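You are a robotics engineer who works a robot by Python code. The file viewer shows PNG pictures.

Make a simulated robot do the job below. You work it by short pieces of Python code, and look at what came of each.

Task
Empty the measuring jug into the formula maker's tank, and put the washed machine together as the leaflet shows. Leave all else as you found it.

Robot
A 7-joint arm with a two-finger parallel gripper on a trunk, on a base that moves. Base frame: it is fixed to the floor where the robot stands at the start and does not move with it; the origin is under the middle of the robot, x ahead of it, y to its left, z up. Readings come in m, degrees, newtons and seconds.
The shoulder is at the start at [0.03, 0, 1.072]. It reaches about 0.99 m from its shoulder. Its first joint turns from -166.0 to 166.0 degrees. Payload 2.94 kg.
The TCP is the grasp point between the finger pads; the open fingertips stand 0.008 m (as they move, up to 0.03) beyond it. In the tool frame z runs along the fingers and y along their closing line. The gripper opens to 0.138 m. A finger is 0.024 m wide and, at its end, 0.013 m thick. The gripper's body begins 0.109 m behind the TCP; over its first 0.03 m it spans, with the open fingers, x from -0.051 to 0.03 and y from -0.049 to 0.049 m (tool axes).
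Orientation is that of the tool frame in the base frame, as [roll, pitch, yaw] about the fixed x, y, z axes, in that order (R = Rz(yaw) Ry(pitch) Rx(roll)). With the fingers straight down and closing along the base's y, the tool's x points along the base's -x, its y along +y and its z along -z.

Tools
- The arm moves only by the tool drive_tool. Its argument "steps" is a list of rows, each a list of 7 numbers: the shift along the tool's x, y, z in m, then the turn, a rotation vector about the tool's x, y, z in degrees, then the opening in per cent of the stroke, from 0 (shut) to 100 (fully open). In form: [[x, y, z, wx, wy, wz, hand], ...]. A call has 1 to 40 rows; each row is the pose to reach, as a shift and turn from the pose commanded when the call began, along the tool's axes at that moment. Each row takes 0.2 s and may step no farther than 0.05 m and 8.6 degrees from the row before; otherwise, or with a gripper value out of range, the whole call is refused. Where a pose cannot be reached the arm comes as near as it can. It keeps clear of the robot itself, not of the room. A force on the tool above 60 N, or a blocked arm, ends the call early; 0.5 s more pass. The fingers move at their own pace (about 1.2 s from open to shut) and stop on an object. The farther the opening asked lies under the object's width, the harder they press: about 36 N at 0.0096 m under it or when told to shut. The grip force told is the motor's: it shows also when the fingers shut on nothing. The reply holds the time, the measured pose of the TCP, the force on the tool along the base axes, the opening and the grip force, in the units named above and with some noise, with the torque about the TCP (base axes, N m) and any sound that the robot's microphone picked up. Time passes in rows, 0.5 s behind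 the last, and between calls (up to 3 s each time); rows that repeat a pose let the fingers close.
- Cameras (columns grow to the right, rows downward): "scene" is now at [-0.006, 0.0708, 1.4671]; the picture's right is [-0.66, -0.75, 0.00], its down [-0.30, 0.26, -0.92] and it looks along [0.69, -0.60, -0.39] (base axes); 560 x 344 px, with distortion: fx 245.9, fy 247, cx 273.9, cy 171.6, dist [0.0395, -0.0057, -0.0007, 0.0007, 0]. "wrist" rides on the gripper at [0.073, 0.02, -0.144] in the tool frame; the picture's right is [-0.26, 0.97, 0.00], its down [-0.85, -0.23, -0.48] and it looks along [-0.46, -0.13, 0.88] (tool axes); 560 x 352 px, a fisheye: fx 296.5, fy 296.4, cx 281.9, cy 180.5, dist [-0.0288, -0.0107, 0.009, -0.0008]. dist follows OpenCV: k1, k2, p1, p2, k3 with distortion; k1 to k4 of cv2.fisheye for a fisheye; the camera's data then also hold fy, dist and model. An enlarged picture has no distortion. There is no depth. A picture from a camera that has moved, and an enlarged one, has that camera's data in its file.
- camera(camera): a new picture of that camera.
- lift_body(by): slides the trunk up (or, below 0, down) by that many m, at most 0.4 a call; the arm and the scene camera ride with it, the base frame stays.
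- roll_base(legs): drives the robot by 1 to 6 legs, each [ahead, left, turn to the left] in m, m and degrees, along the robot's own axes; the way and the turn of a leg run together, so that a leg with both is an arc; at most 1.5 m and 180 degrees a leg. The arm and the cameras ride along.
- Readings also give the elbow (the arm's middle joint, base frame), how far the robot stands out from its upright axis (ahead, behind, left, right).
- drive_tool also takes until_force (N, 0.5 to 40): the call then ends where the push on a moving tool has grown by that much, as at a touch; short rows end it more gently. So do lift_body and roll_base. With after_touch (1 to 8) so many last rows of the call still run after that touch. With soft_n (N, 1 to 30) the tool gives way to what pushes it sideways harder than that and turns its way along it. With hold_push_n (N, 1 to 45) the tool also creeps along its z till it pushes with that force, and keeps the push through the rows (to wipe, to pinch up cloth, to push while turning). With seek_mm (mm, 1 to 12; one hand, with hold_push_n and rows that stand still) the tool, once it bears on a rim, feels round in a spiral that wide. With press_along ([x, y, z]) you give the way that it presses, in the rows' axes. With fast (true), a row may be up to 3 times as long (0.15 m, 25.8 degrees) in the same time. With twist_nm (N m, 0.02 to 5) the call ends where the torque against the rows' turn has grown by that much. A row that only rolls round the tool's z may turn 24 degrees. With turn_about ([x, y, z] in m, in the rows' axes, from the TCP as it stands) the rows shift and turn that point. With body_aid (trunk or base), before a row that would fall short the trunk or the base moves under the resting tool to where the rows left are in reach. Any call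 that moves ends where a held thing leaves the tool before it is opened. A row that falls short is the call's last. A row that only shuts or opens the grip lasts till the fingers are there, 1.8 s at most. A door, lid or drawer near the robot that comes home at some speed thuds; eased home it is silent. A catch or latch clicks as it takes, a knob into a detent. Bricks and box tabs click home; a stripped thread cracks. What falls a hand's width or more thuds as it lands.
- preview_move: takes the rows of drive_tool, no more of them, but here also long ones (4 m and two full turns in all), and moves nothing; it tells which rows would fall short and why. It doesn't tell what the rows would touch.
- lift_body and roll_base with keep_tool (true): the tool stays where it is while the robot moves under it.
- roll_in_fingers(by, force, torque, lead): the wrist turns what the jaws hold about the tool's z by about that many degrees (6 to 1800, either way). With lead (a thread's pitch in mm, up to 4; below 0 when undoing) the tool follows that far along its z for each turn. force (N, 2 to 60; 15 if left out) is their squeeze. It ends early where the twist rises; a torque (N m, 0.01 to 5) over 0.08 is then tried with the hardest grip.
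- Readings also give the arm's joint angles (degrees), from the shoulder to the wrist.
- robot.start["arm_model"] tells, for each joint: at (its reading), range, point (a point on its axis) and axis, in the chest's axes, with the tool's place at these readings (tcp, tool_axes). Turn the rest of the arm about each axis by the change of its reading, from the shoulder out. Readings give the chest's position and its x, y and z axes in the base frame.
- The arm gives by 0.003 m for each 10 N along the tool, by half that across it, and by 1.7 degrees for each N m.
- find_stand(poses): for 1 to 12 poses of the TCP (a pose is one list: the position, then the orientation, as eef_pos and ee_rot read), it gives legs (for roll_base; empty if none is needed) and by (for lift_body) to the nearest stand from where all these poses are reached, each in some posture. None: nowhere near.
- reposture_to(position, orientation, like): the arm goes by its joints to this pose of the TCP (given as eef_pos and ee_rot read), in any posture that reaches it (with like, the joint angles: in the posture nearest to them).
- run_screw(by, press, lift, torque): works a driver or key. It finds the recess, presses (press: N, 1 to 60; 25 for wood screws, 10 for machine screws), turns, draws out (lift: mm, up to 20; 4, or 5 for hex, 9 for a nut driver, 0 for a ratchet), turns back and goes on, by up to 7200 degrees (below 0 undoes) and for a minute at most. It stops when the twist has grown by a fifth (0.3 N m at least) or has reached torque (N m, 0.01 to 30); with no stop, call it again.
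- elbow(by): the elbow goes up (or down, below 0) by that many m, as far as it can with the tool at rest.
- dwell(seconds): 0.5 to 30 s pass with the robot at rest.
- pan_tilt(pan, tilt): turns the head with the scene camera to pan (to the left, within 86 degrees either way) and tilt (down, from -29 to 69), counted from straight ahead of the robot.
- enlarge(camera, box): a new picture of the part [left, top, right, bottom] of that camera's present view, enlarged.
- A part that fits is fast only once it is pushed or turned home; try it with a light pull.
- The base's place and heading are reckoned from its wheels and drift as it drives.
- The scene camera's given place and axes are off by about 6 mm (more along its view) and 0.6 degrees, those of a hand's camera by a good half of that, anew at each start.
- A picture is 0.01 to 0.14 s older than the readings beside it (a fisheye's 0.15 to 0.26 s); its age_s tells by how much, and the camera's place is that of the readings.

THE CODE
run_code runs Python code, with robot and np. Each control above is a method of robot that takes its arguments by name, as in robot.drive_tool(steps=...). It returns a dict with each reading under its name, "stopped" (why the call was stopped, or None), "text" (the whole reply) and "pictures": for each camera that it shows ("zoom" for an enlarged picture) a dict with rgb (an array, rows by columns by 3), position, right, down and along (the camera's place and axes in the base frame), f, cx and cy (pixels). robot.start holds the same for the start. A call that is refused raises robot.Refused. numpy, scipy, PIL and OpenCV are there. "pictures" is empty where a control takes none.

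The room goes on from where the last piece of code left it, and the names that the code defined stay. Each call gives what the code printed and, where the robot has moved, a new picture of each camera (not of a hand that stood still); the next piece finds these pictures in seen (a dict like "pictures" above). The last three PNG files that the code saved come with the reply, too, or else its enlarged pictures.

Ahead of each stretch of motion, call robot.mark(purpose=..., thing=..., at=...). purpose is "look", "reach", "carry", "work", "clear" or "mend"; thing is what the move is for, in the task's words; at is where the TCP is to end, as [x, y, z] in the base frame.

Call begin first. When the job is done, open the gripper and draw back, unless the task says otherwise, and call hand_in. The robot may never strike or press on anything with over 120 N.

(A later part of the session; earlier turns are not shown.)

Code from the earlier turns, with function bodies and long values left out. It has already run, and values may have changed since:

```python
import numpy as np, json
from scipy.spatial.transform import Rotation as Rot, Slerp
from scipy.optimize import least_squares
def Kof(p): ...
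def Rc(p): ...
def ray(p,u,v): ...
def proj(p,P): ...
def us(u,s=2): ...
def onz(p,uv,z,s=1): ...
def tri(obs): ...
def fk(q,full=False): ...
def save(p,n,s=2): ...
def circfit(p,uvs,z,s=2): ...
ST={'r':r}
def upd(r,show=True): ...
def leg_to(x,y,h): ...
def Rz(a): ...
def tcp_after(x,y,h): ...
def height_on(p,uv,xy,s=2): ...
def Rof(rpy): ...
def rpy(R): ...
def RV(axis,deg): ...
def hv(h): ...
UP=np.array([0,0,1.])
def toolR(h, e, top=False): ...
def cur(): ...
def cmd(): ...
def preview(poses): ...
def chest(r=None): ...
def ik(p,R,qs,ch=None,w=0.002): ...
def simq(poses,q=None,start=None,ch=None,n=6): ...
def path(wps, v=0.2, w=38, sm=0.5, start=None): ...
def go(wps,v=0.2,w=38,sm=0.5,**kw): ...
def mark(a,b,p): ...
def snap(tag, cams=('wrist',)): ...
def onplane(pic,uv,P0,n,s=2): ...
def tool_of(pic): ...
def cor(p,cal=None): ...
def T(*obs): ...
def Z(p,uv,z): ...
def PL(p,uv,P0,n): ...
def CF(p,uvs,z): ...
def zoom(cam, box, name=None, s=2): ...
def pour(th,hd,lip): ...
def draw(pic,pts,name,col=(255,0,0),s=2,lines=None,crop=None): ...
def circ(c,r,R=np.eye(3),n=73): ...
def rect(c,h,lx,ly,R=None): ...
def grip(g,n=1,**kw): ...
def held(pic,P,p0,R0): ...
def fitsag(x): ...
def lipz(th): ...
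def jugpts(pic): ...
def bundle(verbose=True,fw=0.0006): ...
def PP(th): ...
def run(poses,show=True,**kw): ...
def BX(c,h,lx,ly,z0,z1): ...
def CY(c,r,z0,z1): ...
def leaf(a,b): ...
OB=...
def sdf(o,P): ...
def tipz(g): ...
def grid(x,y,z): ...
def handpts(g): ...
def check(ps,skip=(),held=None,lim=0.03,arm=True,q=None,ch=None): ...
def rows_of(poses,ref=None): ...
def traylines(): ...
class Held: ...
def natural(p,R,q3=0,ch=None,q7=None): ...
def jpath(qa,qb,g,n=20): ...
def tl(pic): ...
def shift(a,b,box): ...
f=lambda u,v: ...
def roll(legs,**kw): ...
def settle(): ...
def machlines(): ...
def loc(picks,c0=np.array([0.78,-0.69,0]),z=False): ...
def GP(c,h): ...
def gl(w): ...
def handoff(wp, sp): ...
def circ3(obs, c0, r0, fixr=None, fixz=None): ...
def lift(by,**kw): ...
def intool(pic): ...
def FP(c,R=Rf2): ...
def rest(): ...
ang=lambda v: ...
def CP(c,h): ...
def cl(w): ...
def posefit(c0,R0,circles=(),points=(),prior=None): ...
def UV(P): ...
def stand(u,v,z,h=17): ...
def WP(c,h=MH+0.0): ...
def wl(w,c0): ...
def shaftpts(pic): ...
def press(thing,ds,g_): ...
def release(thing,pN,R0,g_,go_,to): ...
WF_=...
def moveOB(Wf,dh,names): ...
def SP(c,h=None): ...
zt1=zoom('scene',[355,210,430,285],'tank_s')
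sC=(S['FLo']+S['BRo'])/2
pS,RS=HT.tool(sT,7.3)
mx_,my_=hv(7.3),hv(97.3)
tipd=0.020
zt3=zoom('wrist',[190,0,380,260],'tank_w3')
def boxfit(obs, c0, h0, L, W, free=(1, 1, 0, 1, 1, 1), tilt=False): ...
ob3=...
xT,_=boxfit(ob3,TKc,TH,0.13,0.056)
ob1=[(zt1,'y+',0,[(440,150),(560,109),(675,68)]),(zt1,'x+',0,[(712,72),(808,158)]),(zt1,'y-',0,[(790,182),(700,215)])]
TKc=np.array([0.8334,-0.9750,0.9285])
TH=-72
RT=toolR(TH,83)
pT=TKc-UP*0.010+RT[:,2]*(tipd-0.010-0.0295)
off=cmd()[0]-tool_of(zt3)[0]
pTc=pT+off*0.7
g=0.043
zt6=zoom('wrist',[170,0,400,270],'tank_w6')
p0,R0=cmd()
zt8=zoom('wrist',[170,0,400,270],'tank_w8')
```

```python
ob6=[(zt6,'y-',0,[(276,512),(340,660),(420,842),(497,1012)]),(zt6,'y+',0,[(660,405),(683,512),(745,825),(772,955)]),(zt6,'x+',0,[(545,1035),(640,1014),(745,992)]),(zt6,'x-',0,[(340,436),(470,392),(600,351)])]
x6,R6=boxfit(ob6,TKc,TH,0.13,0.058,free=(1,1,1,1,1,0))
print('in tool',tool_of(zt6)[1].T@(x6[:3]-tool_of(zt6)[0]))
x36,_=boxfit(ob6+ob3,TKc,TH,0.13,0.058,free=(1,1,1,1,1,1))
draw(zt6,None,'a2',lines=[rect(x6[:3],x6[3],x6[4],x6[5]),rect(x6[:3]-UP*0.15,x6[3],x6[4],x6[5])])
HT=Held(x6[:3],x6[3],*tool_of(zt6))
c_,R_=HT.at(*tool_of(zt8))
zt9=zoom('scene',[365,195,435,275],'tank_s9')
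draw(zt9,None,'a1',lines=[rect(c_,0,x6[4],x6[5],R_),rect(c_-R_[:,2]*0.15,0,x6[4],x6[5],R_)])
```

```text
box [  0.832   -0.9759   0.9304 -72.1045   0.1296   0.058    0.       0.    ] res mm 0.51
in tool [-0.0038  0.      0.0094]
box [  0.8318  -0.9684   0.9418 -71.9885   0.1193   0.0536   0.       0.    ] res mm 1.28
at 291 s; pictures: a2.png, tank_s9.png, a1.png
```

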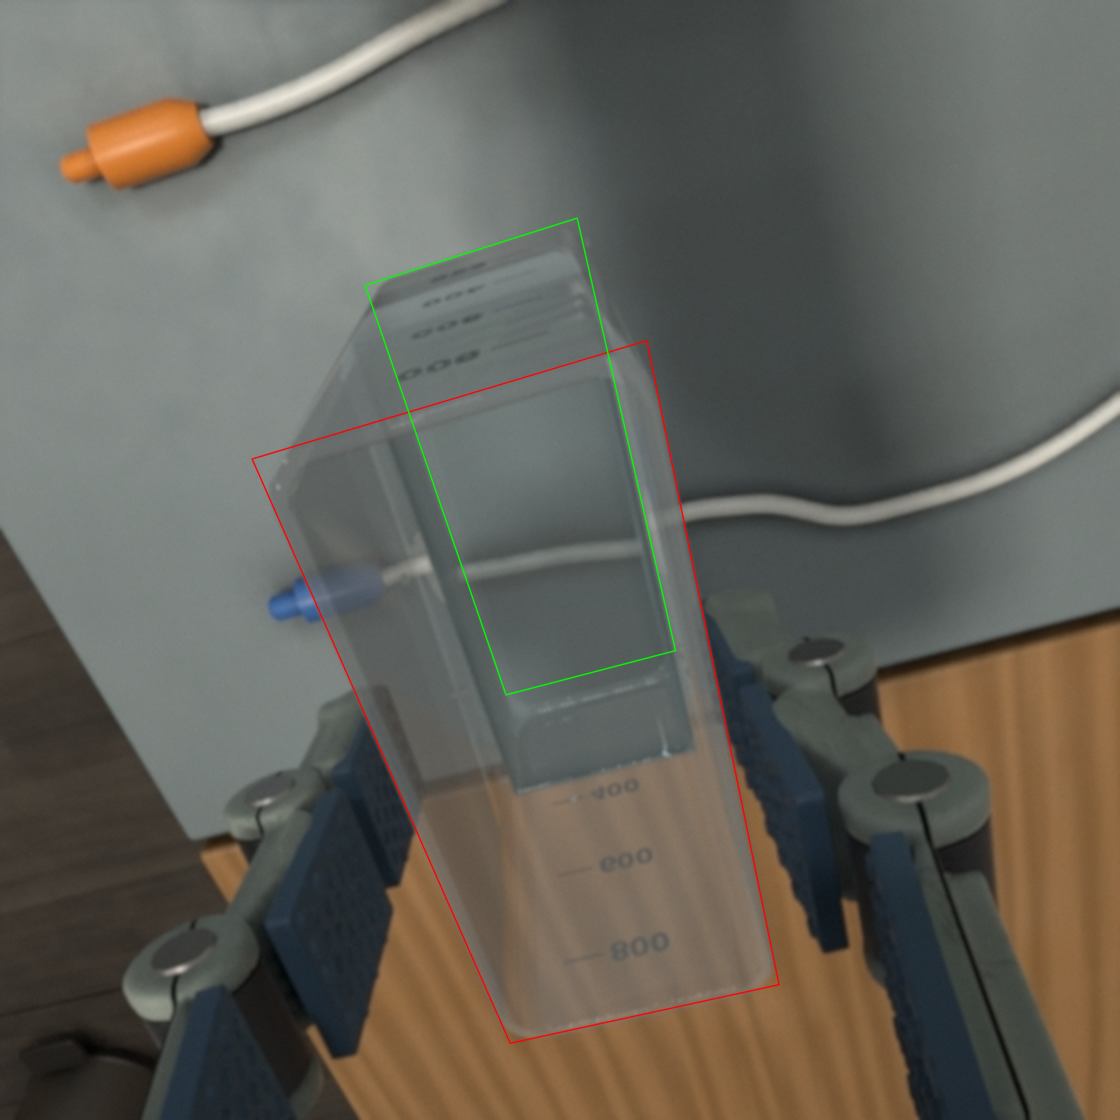

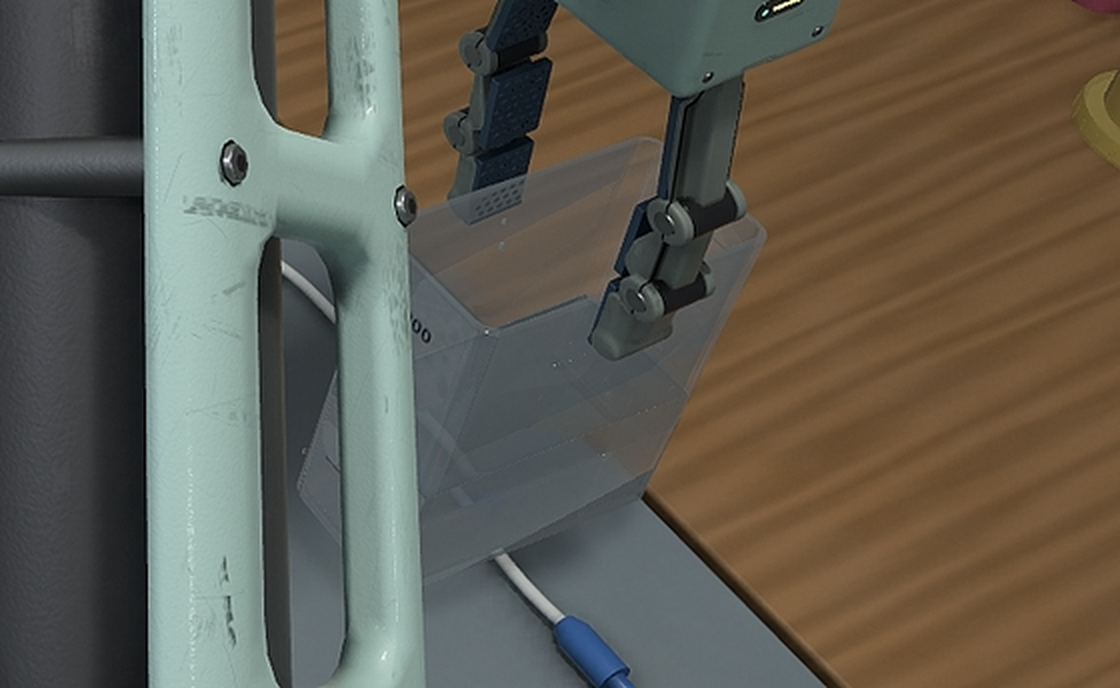

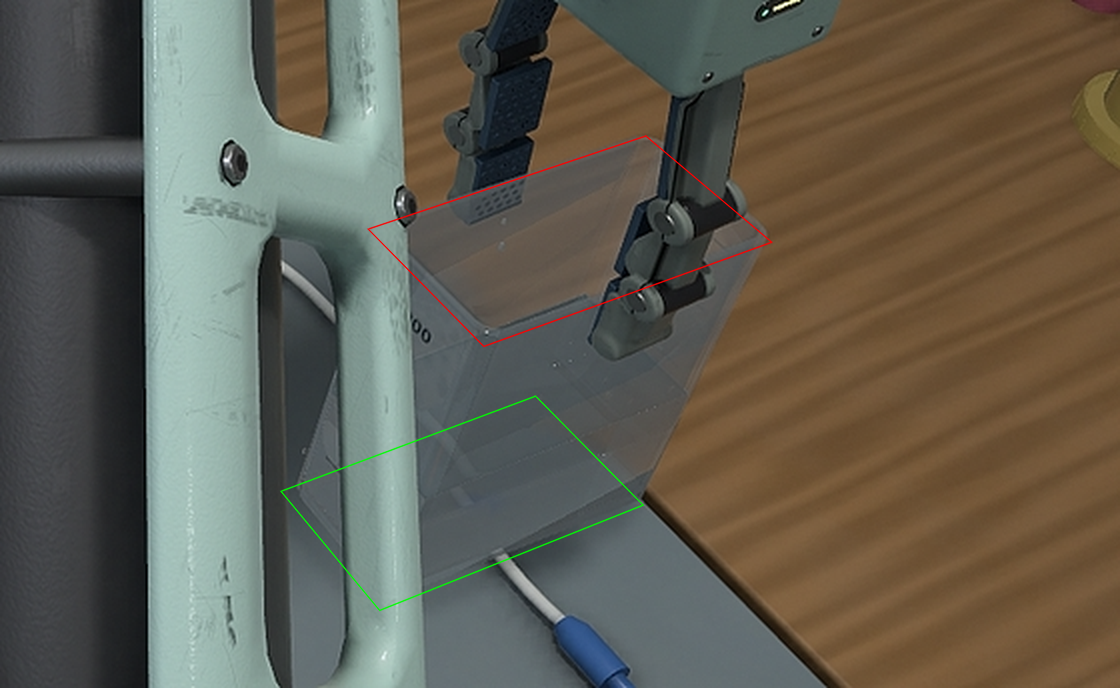

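```python
ob6b=ob6+[(zt6,'x-',0.15,[(400,277),(470,255),(555,229)])]
x6b,R6b=boxfit(ob6b,x6[:3],x6[3],0.13,0.058,free=(1,1,1,1,0,0),tilt=True)
Rk=Rz(x6[3])@Rot.from_rotvec(np.radians([0,x6b[7],0])).as_matrix()
pg,Rg=tool_of(zt6);HT.R=Rg.T@Rk
TP=grid(np.linspace(-.065,.065,7),[-.029,0,.029],np.linspace(-.15,0,7))
sT=np.r_[sC[:2]+[-0.002,0.002],0.7985+0.15]
pS,RS=HT.tool(sT,7.3)
pH,RH=HT.tool(sT+UP*0.037,7.3)
pM,RM=HT.tool(np.array([0.83,-0.94,0.995]),-45)
pM2,RM2=HT.tool(sT+UP*0.046-my_*0.05,7.3)
wps=[(pM,RM,g,0.1),(pM2,RM2,g,0.1),(pH+UP*0.003,RH,g,0.06),(pH,RH,g,0.03)]
ps=path(wps,w=30,sm=0.7)
check(ps[2:],held=(0.058,HT.pts(TP)),skip=('tank',),lim=0.04)
```

```text
box [  0.8321  -0.9764   0.9297 -72.1192   0.13     0.058   -0.4484  -0.2594] res mm 0.49
rows 20 near {'table': (0.036, 0), 'cont': (0.0079, 19), 'col': (0.0175, 19), 'head': (0.0152, 19), 'ring': (0.0148, 19), 'mbase': (0.0365, 19)}
  ik err 0.0 q end [ 14.  23. -30. 112.  21.  44. -45.] min [ 14.  23. -47.  94.  21.  44. -49.] max [ 20.  42. -30. 112.  34.  53.   7.]
at 291 s; pictures: none, as the robot has not moved
```

```python
mark('carry','tank',pS)
run(ps)
rest();settle()
zt10=zoom('wrist',[190,0,370,200],'tank_w10')
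c_,R_=HT.at(*tool_of(zt10));print(c_-sT,rpy(R_))
draw(zt10,None,'a1',lines=[rect(c_-R_[:,2]*0.15,0,0.13,0.058,R_),rect(np.r_[sT[:2],0.819],7.3,0.14,0.068)])
```

```text
t 295.6 pos [ 0.8157 -0.7914  0.9945] rot [179.6, 6.2, -172.7] F [-0.2, -0.1, -5.0] T [0.01, 0.01, 0.0] open 0.0579 grip 36.0
  q [14.0, 23.1, -30.2, 111.8, 21.4, 44.6, -44.9] elbow [0.5417, -0.6464, 1.4685] base [0.3438, -0.6557, 19.0] chest z 1.1505 stopped None
  >> joints allow a turn about the tool's z of: [250.0, -200.0]
  rows 22 off mm [0.6 0.4 0.1] deg [ 0.22  0.22 -0.01]
[ 0.0013 -0.0003  0.0357] [0.2272 0.2228 7.2196]
at 296 s; pictures: scene, wrist, tank_w10.png, a1.png
```

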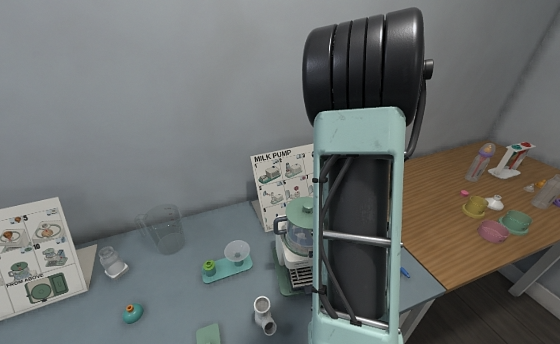

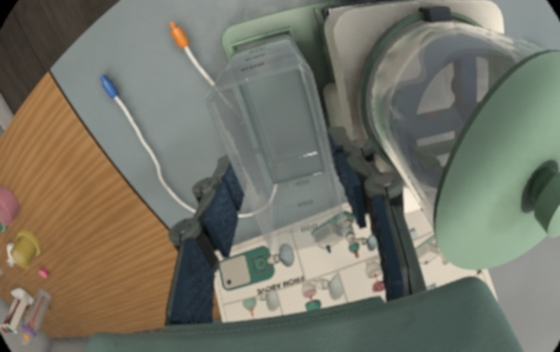

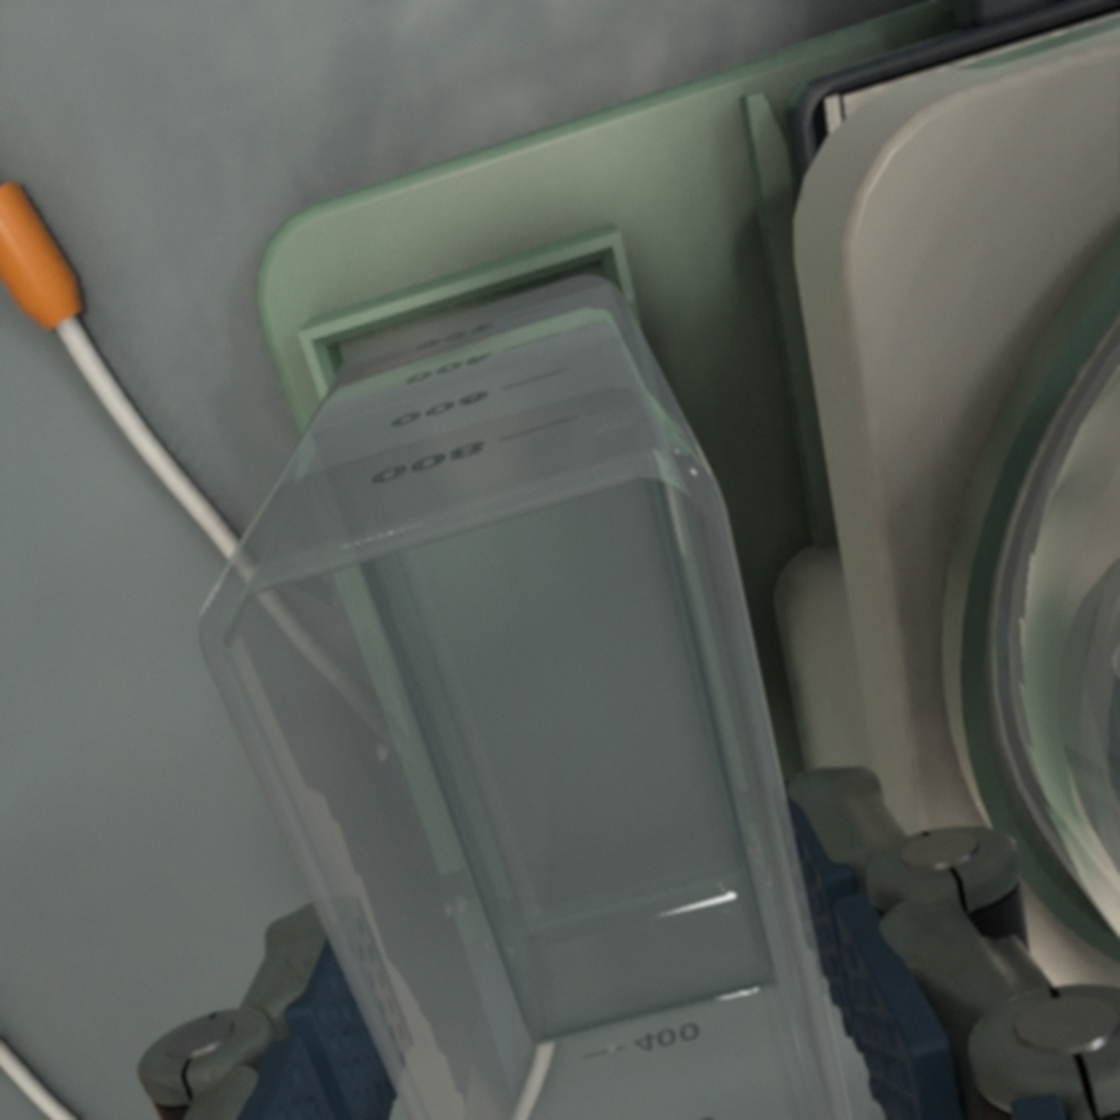

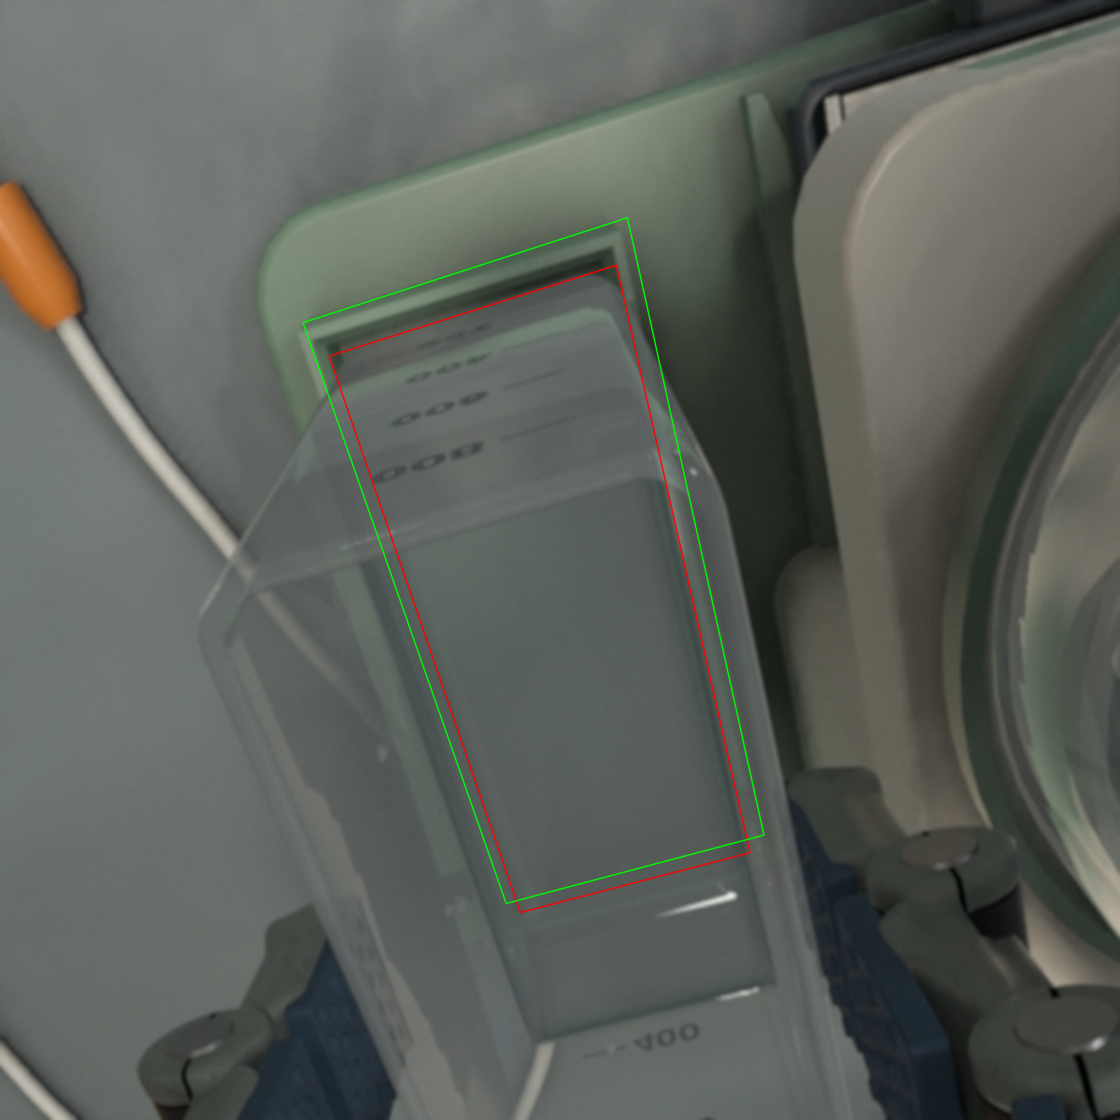

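```python
A=Z(zt10,(620,233),0.819);B=Z(zt10,(299,335),0.819);C_=Z(zt10,(321,400),0.819);D_=Z(zt10,(636,312),0.819)
print(A,B,np.linalg.norm(A-B),ang(A-B)-90,ang(C_-B),ang(D_-A))
E1=Z(zt10,(320,203),0.795);E2=Z(zt10,(900,7),0.795);print('base front',ang(E2-E1)-90)
F1=Z(zt10,(340,590),0.819);F2=Z(zt10,(440,870),0.819);print(ang(F2-F1))
hS=ang(E2-E1)-90
sN=(A+B)/2+hv(hS)*0.07
bot=c_-R_[:,2]*0.15;print('seat-bottom',(sN-bot)@mx_,(sN-bot)@my_,(sN-bot)[2])
```

```text
[ 0.7485 -0.768   0.819 ] [ 0.7569 -0.8351  0.819 ] 0.06758241169630295 7.096270481873617 6.470236888304618 5.9195561810463175
base front 7.485175389433536
6.477040919679637
seat-bottom 0.0014436759294620585 -0.0016550740981346236 -0.015184005129558309
at 296 s; pictures: none, as the robot has not moved
```

```python
p0,R0=cmd();d=0.0014*mx_-0.0017*my_
mark('carry','tank',p0+d-UP*0.036)
go([(p0+d-UP*0.008,R0,g,0.022),(p0+d-UP*0.044,R0,g,0.022)],sm=0.2,until_force=8,soft_n=2)
print(HT.at(*cur())[0]-c_)
zt11=zoom('wrist',[190,0,370,200],'tank_w11')
```

```text
t 299.1 pos [ 0.8161 -0.7931  0.9537] rot [179.9, 6.7, -172.9] F [-1.0, -0.3, -1.7] T [-0.01, -0.03, -0.03] open 0.0579 grip 36.0
  q [16.6, 27.1, -27.3, 113.6, 25.2, 38.8, -48.4] elbow [0.5639, -0.6541, 1.459] base [0.3438, -0.6557, 19.0] chest z 1.1504 stopped stopped in row 12: the force on the tool changed by as much as was asked; the commanded pose now lies on the row's line, as far along as the tool got
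  >> joints allow a turn about the tool's z of: [250.0, -200.0]
  >> stopped in row 12: the force on the tool changed by as much as was asked; the commanded pose now lies on the row's line, as far along as the tool got
[-0.0002 -0.001  -0.0394]
at 299 s; pictures: scene, wrist, tank_w11.png
```

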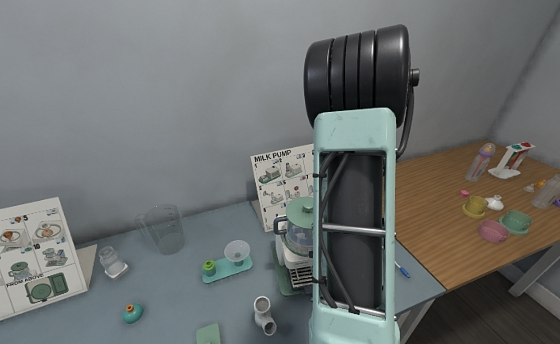

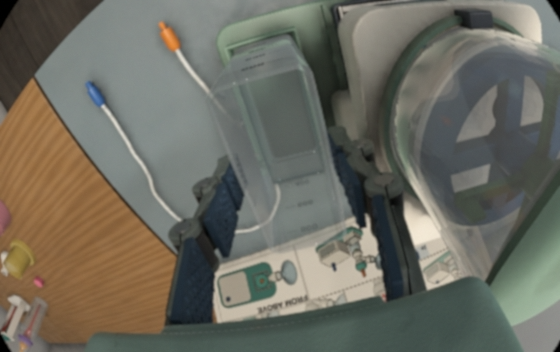

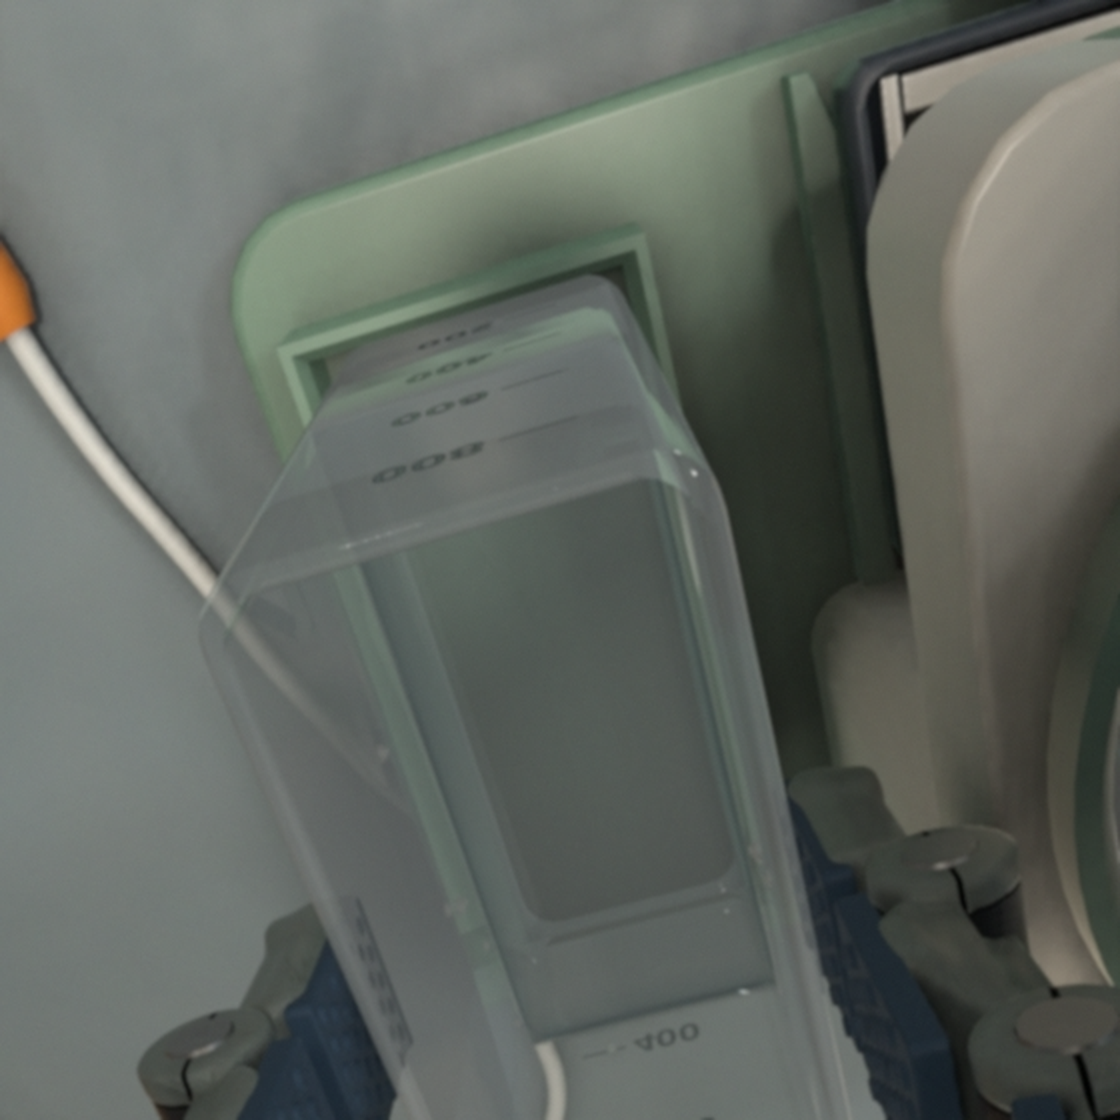

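```python
pN,R0=press('tank',(0.002,0.004,0.006,0.008,0.01,0.011),g)
print(HT.at(*cur())[0]-c_)
zt12=zoom('wrist',[190,0,430,270],'tank_w12')
zd1=zoom('scene',[185,305,235,344],'tlid_s')
```

```text
t 300.4 pos [ 0.8161 -0.7932  0.9537] rot [179.9, 6.7, -172.9] F [-2.8, 1.4, 20.4] T [0.09, 0.24, 0.01] open 0.0579 grip 35.9
  q [16.9, 27.4, -27.1, 113.3, 25.3, 38.8, -48.5] elbow [0.5632, -0.6518, 1.4566] base [0.3437, -0.6557, 19.0] chest z 1.1509 stopped None
  >> joints allow a turn about the tool's z of: [250.0, -200.0]
  rows 6 off mm [-0.8  0.2 10.6] deg [-0.07 -0.07 -0.03]
[-0.0002 -0.0011 -0.0394]
at 300 s; pictures: scene, wrist, tank_w12.png, tlid_s.png
```

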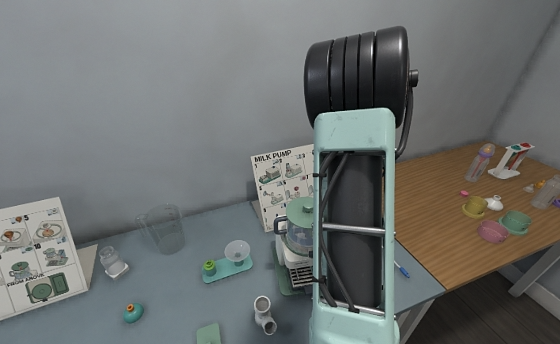

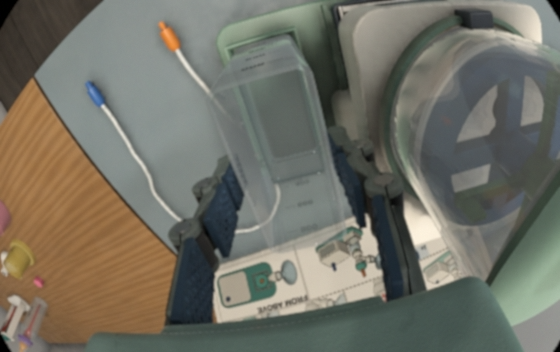

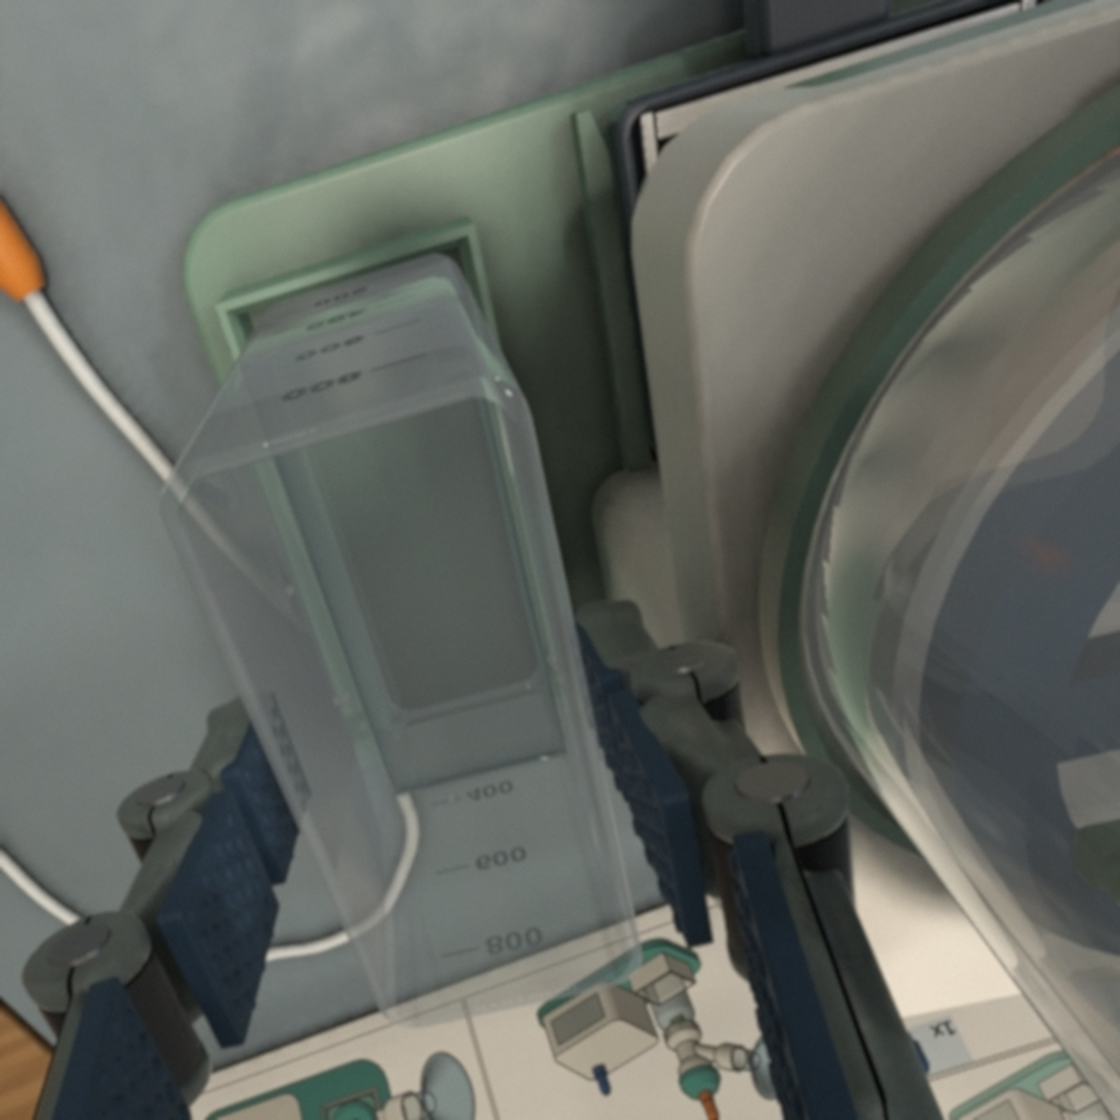

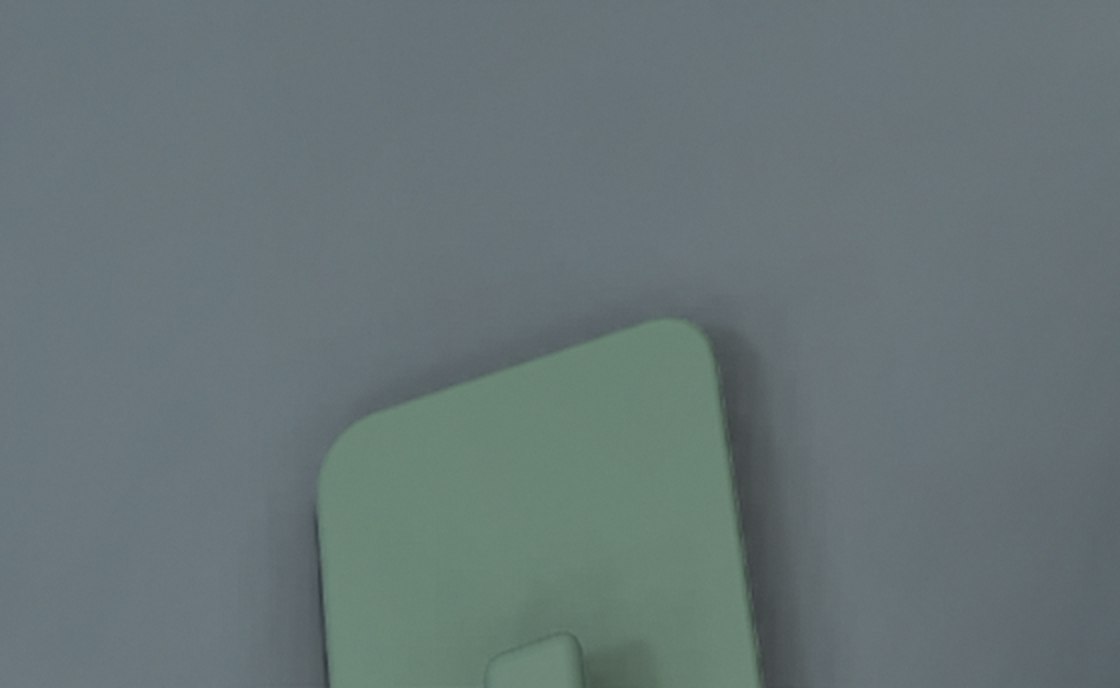

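```python
TKs,RKs=HT.at(*tool_of(zt12));print(TKs,rpy(RKs))
OB['tank']=('b',TKs-UP*0.075,Rz(7.2),np.array([0.065,0.029,0.075]))
D0=WF_([0.574,-0.416,0.792])
obd=[(zd1,'x+',0,[(390,409),(520,366),(645,323)]),(zd1,'y+',0,[(318,500),(324,600),(331,680)]),(zd1,'y-',0,[(714,370),(735,520),(757,680)])]
xD,_=boxfit(obd,D0,18,0.13,0.058,free=(1,1,0,1,0,1));print(D0)
RD=toolR(xD[3],84);Dh=np.r_[xD[:2],0.801]
pD=Dh-RD[:,2]*0.023
pn=np.r_[pN[:2]-[0.0005,0.001],cur()[0][2]]
ST0=ST['g'];ST['g']=0.066
wps=[(pn+UP*0.045,R0,0.066,0.08),(pn+UP*0.06-mx_*0.06-my_*0.005,R0,0.06,0.15),(np.array([0.665,-0.78,1.01]),toolR(9,84),0.05),(np.array([0.60,-0.60,0.985]),toolR(13,84),0.04),(pD+UP*0.10,RD,0.036),(pD+UP*0.05,RD,0.036,0.12)]
ps=path(wps,start=(pn,R0));ST['g']=ST0
q_=check(ps,lim=0.05)
check([(pD,RD,0.03)],q=q_)
preview(ps+[(pD,RD,0.03)])
```

```text
[ 0.8217 -0.7928  0.9452] [ 0.0339 -0.2886  7.0852]
box [ 0.579  -0.4065  0.792  15.0648  0.13    0.0591  0.      0.    ] res mm 0.11
[ 0.5743 -0.4074  0.792 ]
rows 22 near {'col': (0.0068, 0), 'head': (0.0059, 0), 'tank': (0.0031, 0), 'cont': (0.0065, 0), 'ring': (0.002, 0)}
  ik err 0.0216 q end [-33.  22.   1. 143. -19.  11.  56.] min [-33.  -8. -34. 112. -19.  11. -48.] max [ 17.  27.   8. 147.  25.  44.  56.]
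rows 1 near {'table': (0.01, 0)}
  ik err 0.0 q end [-39.  32.  -6. 142. -19.   2.  57.] min [-39.  32.  -6. 142. -19.   2.  57.] max [-39.  32.  -6. 142. -19.   2.  57.]
would fall short: row 12, 13, 14, 15, 16, 17, 18, 19, 20, 21, 22, 23 (row 12: joint 4 at its end (1 is at the shoulder); short by 0.038 m and 1.0 degrees; another posture of the arm reaches the last pose; with body_aid the robot looks for a place from which the rows are in reach)
at 300 s; pictures: scene, wrist
```

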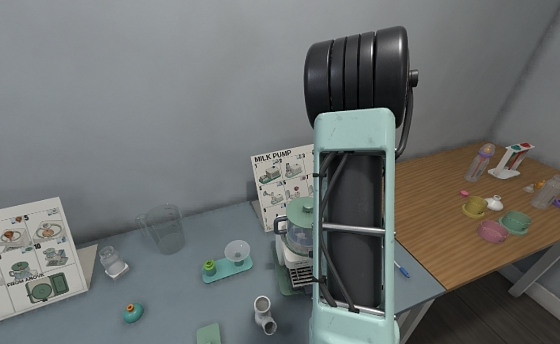

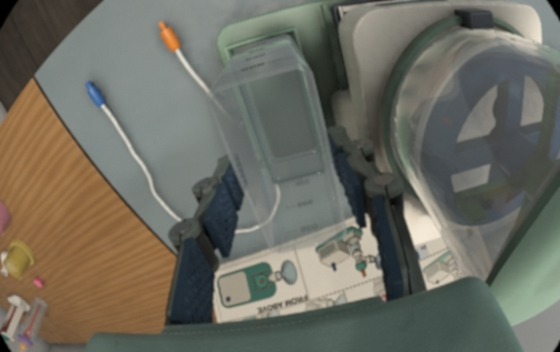

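```python
for e in (87,90):
    RD=toolR(xD[3],e);pD=Dh-RD[:,2]*0.023
    ST0=ST['g'];ST['g']=0.066
    wps=[(pn+UP*0.045,R0,0.066,0.08),(pn+UP*0.06-mx_*0.06-my_*0.005,R0,0.06,0.15),(np.array([0.685,-0.785,1.02]),toolR(9,85),0.05),(np.array([0.655,-0.60,1.0]),toolR(13,e),0.04),(pD+UP*0.11+[0.01,-0.01,0],RD,0.036),(pD+UP*0.05,RD,0.036,0.12)]
    ps=path(wps,start=(pn,R0));ST['g']=ST0
    q_=check(ps,lim=0.05)
    q_=check([(pD,RD,0.03)],q=q_)
    preview(ps+[(pD,RD,0.03)])
    HD=Held(np.r_[xD[:2],0.791],xD[3],pD,RD);DP=grid(np.linspace(-.065,.065,7),[-.0295,0,.0295],[0,-0.011])
    wb=[HD.tool(c,h)+(0.012,) for c,h in ((np.r_[xD[:2],0.87],15),([0.62,-0.52,0.96],12),([0.637,-0.68,0.985],8),([0.665,-0.81,0.99],7.2),(TKs+UP*0.035,7.2))]
    pb=path(wb,start=(pD,RD));check(pb[2:],held=(0.012,HD.pts(DP)),q=q_,lim=0.05)
```

```text
rows 22 near {'col': (0.0068, 0), 'head': (0.0058, 0), 'tank': (0.0031, 0), 'cont': (0.0065, 0), 'ring': (0.002, 0)}
  ik err 0.0 q end [-32.  23.  -1. 141.  -5.  15.  40.] min [-32.  -3. -33. 112.  -5.  15. -48.] max [ 17.  27.   0. 144.  25.  44.  40.]
rows 1 near {'table': (0.0106, 0)}
  ik err 0.0 q end [-34.  32.  -2. 140.  -5.   6.  41.] min [-34.  32.  -2. 140.  -5.   6.  41.] max [-34.  32.  -2. 140.  -5.   6.  41.]
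every row is in reach
rows 18 near {'head': (0.0186, 6), 'cont': (0.0266, 10), 'ring': (0.0259, 8), 'tank': (0.024, 17), 'col': (0.0289, 17)}
  ik err 0.0 q end [ 10.  25. -35. 107.  20.  52. -43.] min [-32.  -9. -42. 107.  -6.  17. -44.] max [ 10.  25.  -1. 145.  20.  52.  39.]
rows 22 near {'col': (0.0068, 0), 'head': (0.0058, 0), 'tank': (0.0031, 0), 'cont': (0.0065, 0), 'ring': (0.002, 0)}
  ik err 0.0 q end [-30.  23.  -1. 138.   1.  18.  33.] min [-30.  -2. -33. 112.  -0.  18. -48.] max [ 17.  27.  -1. 141.  25.  44.  33.]
rows 1 near {'table': (0.0112, 0)}
  ik err 0.0 q end [-30.  33.  -0. 137.   1.  10.  33.] min [-30.  33.  -0. 137.   1.  10.  33.] max [-30.  33.  -0. 137.   1.  10.  33.]
every row is in reach
rows 18 near {'head': (0.0186, 6), 'cont': (0.0266, 10), 'ring': (0.0259, 8), 'tank': (0.024, 17), 'col': (0.0289, 17)}
  ik err 0.0 q end [ 12.  27. -32. 104.  17.  55. -39.] min [-29.  -7. -38. 104.  -4.  21. -41.] max [ 12.  27.  -1. 143.  17.  55.  32.]
at 300 s; pictures: scene, wrist
```

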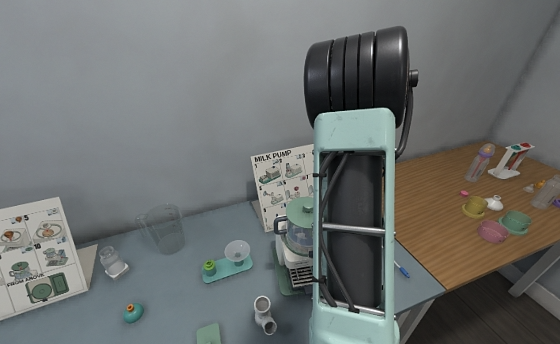

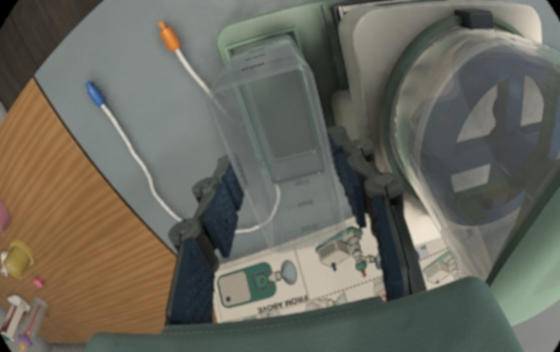

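```python
mark('clear','tank',pn+UP*0.045)
pq=np.r_[pN[:2],pn[2]]
run([(pq-UP*0.005,R0,g),(pq-UP*0.0005,R0,g),(pq-UP*0.0005,R0,0.066)])
mark('reach','tank lid',pD)
go(wps)
zd2=zoom('wrist',[200,10,370,200],'tlid_w2')
zm3=zoom('scene',[268,190,368,300],'mach_s3')
```

```text
t 301.3 pos [ 0.8145 -0.7939  0.9543] rot [179.9, 6.7, -172.9] F [-0.2, 0.2, -0.1] T [-0.01, -0.01, 0.02] open 0.0665 grip 0.0
  q [16.8, 27.1, -27.1, 113.8, 25.2, 38.5, -48.5] elbow [0.5631, -0.6531, 1.4585] base [0.3437, -0.6557, 19.0] chest z 1.1508 stopped None
  >> joints allow a turn about the tool's z of: [250.0, -200.0]
  rows 3 off mm [-2.4 -0.5  1.1] deg [-0.07 -0.07 -0.03]
t 306.0 pos [ 0.5786 -0.4088  0.8728] rot [-179.8, 0.2, -164.6] F [0.7, 0.4, -0.1] T [0.0, -0.01, 0.01] open 0.037 grip 0.0
  q [-29.8, 23.4, 0.8, 138.7, -1.6, 17.9, 35.6] elbow [0.4866, -0.5128, 1.4678] base [0.3437, -0.6557, 19.0] chest z 1.1509 stopped None
  >> joints allow a turn about the tool's z of: [200.0, -270.0]
  rows 22 off mm [-0.4 -2.3 -1.2] deg [-0.14 -0.25  0.33]
at 306 s; pictures: scene, wrist, tlid_w2.png, mach_s3.png
```

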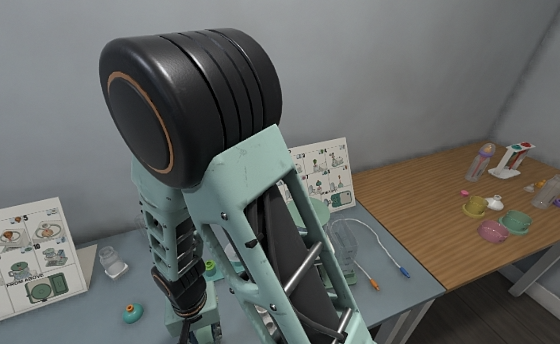

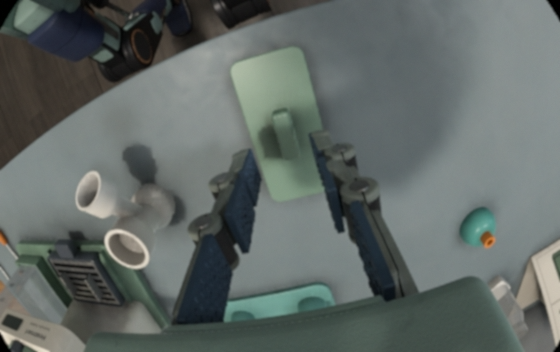

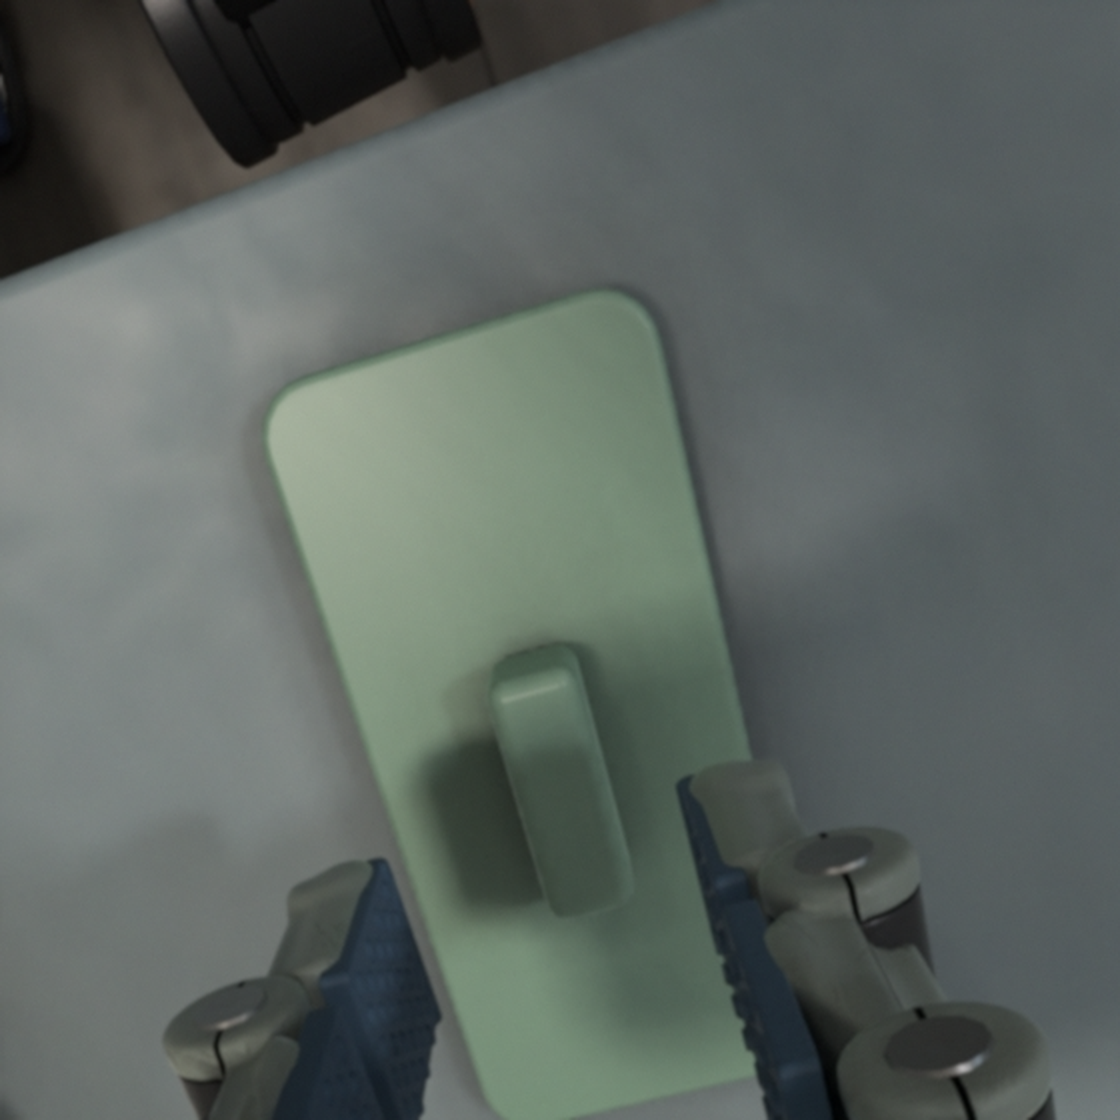

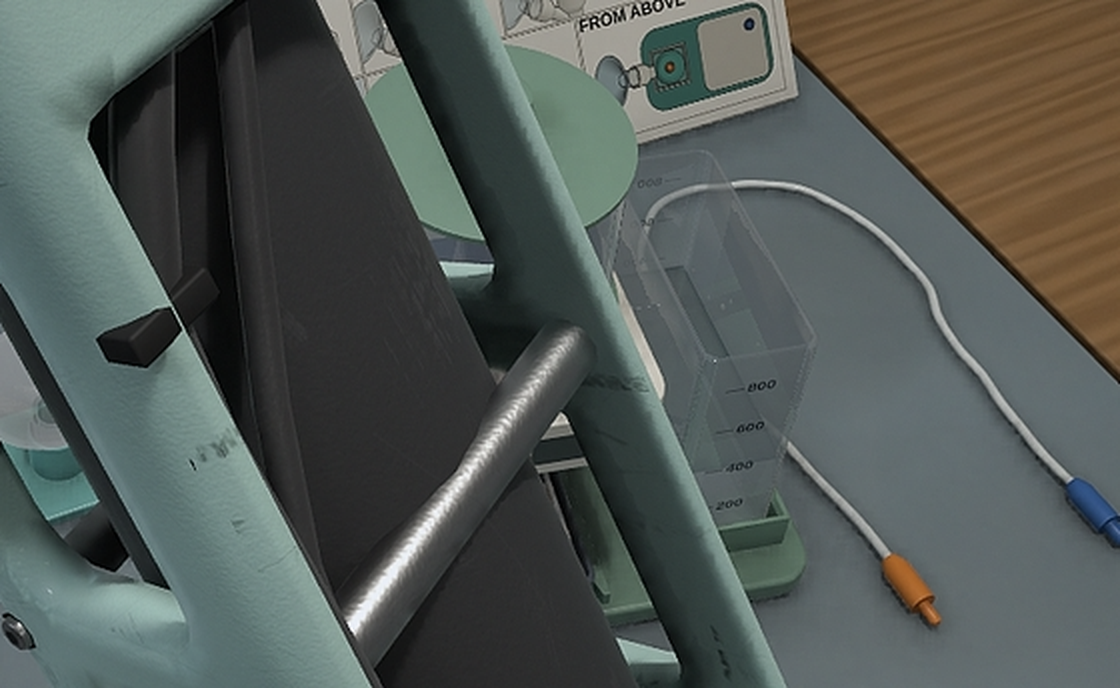

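```python
obd2=[(zd2,'y-',0,[(272,462),(335,655),(400,850),(482,1090)]),(zd2,'y+',0,[(660,345),(705,550),(750,755)]),(zd2,'x-',0,[(310,380),(450,337),(590,293)]),(zd2,'x+',0,[(570,1116),(660,1096),(750,1076)])]
xD2,_=boxfit(obd2,xD[:3],xD[3],0.131,0.059,free=(1,1,0,1,1,1))
xD3,_=boxfit(obd2,xD[:3],xD[3],0.132,0.060,free=(1,1,1,1,0,0))
xD4,_=boxfit(obd2,xD[:3],xD[3],0.13,0.058,free=(1,1,1,1,0,0))
Pb=Z(zd2,(532,651),xD2[2]);print('handle foot',Pb,(Pb-xD2[:3])@hv(xD2[3]),(Pb-xD2[:3])@hv(xD2[3]+90))
Pt=height_on(cor(zd2),(532,683),Pb[:2]);print(Pt)
for uv in [(595,912),(518,800),(608,775)]:
    P=Z(zd2,uv,Pt[2]);print((P-xD2[:3])@hv(xD2[3]),(P-xD2[:3])@hv(xD2[3]+90))
print(cmd()[0]-tool_of(zd2)[0])
```

```text
box [ 0.5743 -0.4058  0.792  14.6677  0.1286  0.0584  0.      0.    ] res mm 0.25
box [ 0.5763 -0.4057  0.7859 14.6827  0.132   0.06    0.      0.    ] res mm 0.3
box [ 0.5749 -0.4059  0.7903 14.5193  0.13    0.058   0.      0.    ] res mm 0.69
handle foot [ 0.5561 -0.4103  0.792 ] -0.018775507085664 0.00025805131294560544
[ 0.5561 -0.4102  0.8101]
0.018351599600573844 0.0002659378764104751
-0.0023018596241653963 -0.006326623393835066
-0.002555603913108801 0.007540280643410754
[0.0021 0.0005 0.0022]
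at 306 s; pictures: none, as the robot has not moved
```

```python
RD=toolR(14.6,90);pD=np.array([0.5755,-0.4055,0.8235])
mark('reach','tank lid',pD)
go([(pD,RD,0.03,0.08)],sm=0.3)
g=0.0;grip(g,1)
zd3=zoom('wrist',[180,20,390,260],'tlid_w3')
```

```text
t 307.5 pos [ 0.5747 -0.4057  0.8224] rot [-179.8, 0.0, -165.4] F [0.0, 0.3, 0.1] T [-0.01, -0.01, 0.03] open 0.0289 grip 0.1
  q [-30.8, 32.8, 0.1, 137.9, -1.3, 9.5, 36.5] elbow [0.5169, -0.4735, 1.4358] base [0.3437, -0.6557, 19.0] chest z 1.1509 stopped None
  >> joints allow a turn about the tool's z of: [210.0, -280.0]
  rows 5 off mm [-0.8 -0.2 -1.1] deg [-0.19 -0.05  0.  ]
t 308.3 pos [ 0.5747 -0.4057  0.8224] rot [-179.8, 0.0, -165.4] F [0.3, 0.2, 0.6] T [0.02, -0.01, 0.02] open 0.0142 grip 35.6
  q [-30.8, 32.8, 0.1, 137.9, -1.3, 9.5, 36.5] elbow [0.5169, -0.4735, 1.4358] base [0.3437, -0.6557, 19.0] chest z 1.1509 stopped None
  >> mean force: [-0.36, -0.13, -0.04]
  >> joints allow a turn about the tool's z of: [210.0, -280.0]
  rows 1 off mm [-0.8 -0.2 -1.1] deg [-0.19 -0.05  0.  ]
at 308 s; pictures: scene, wrist, tlid_w3.png
```

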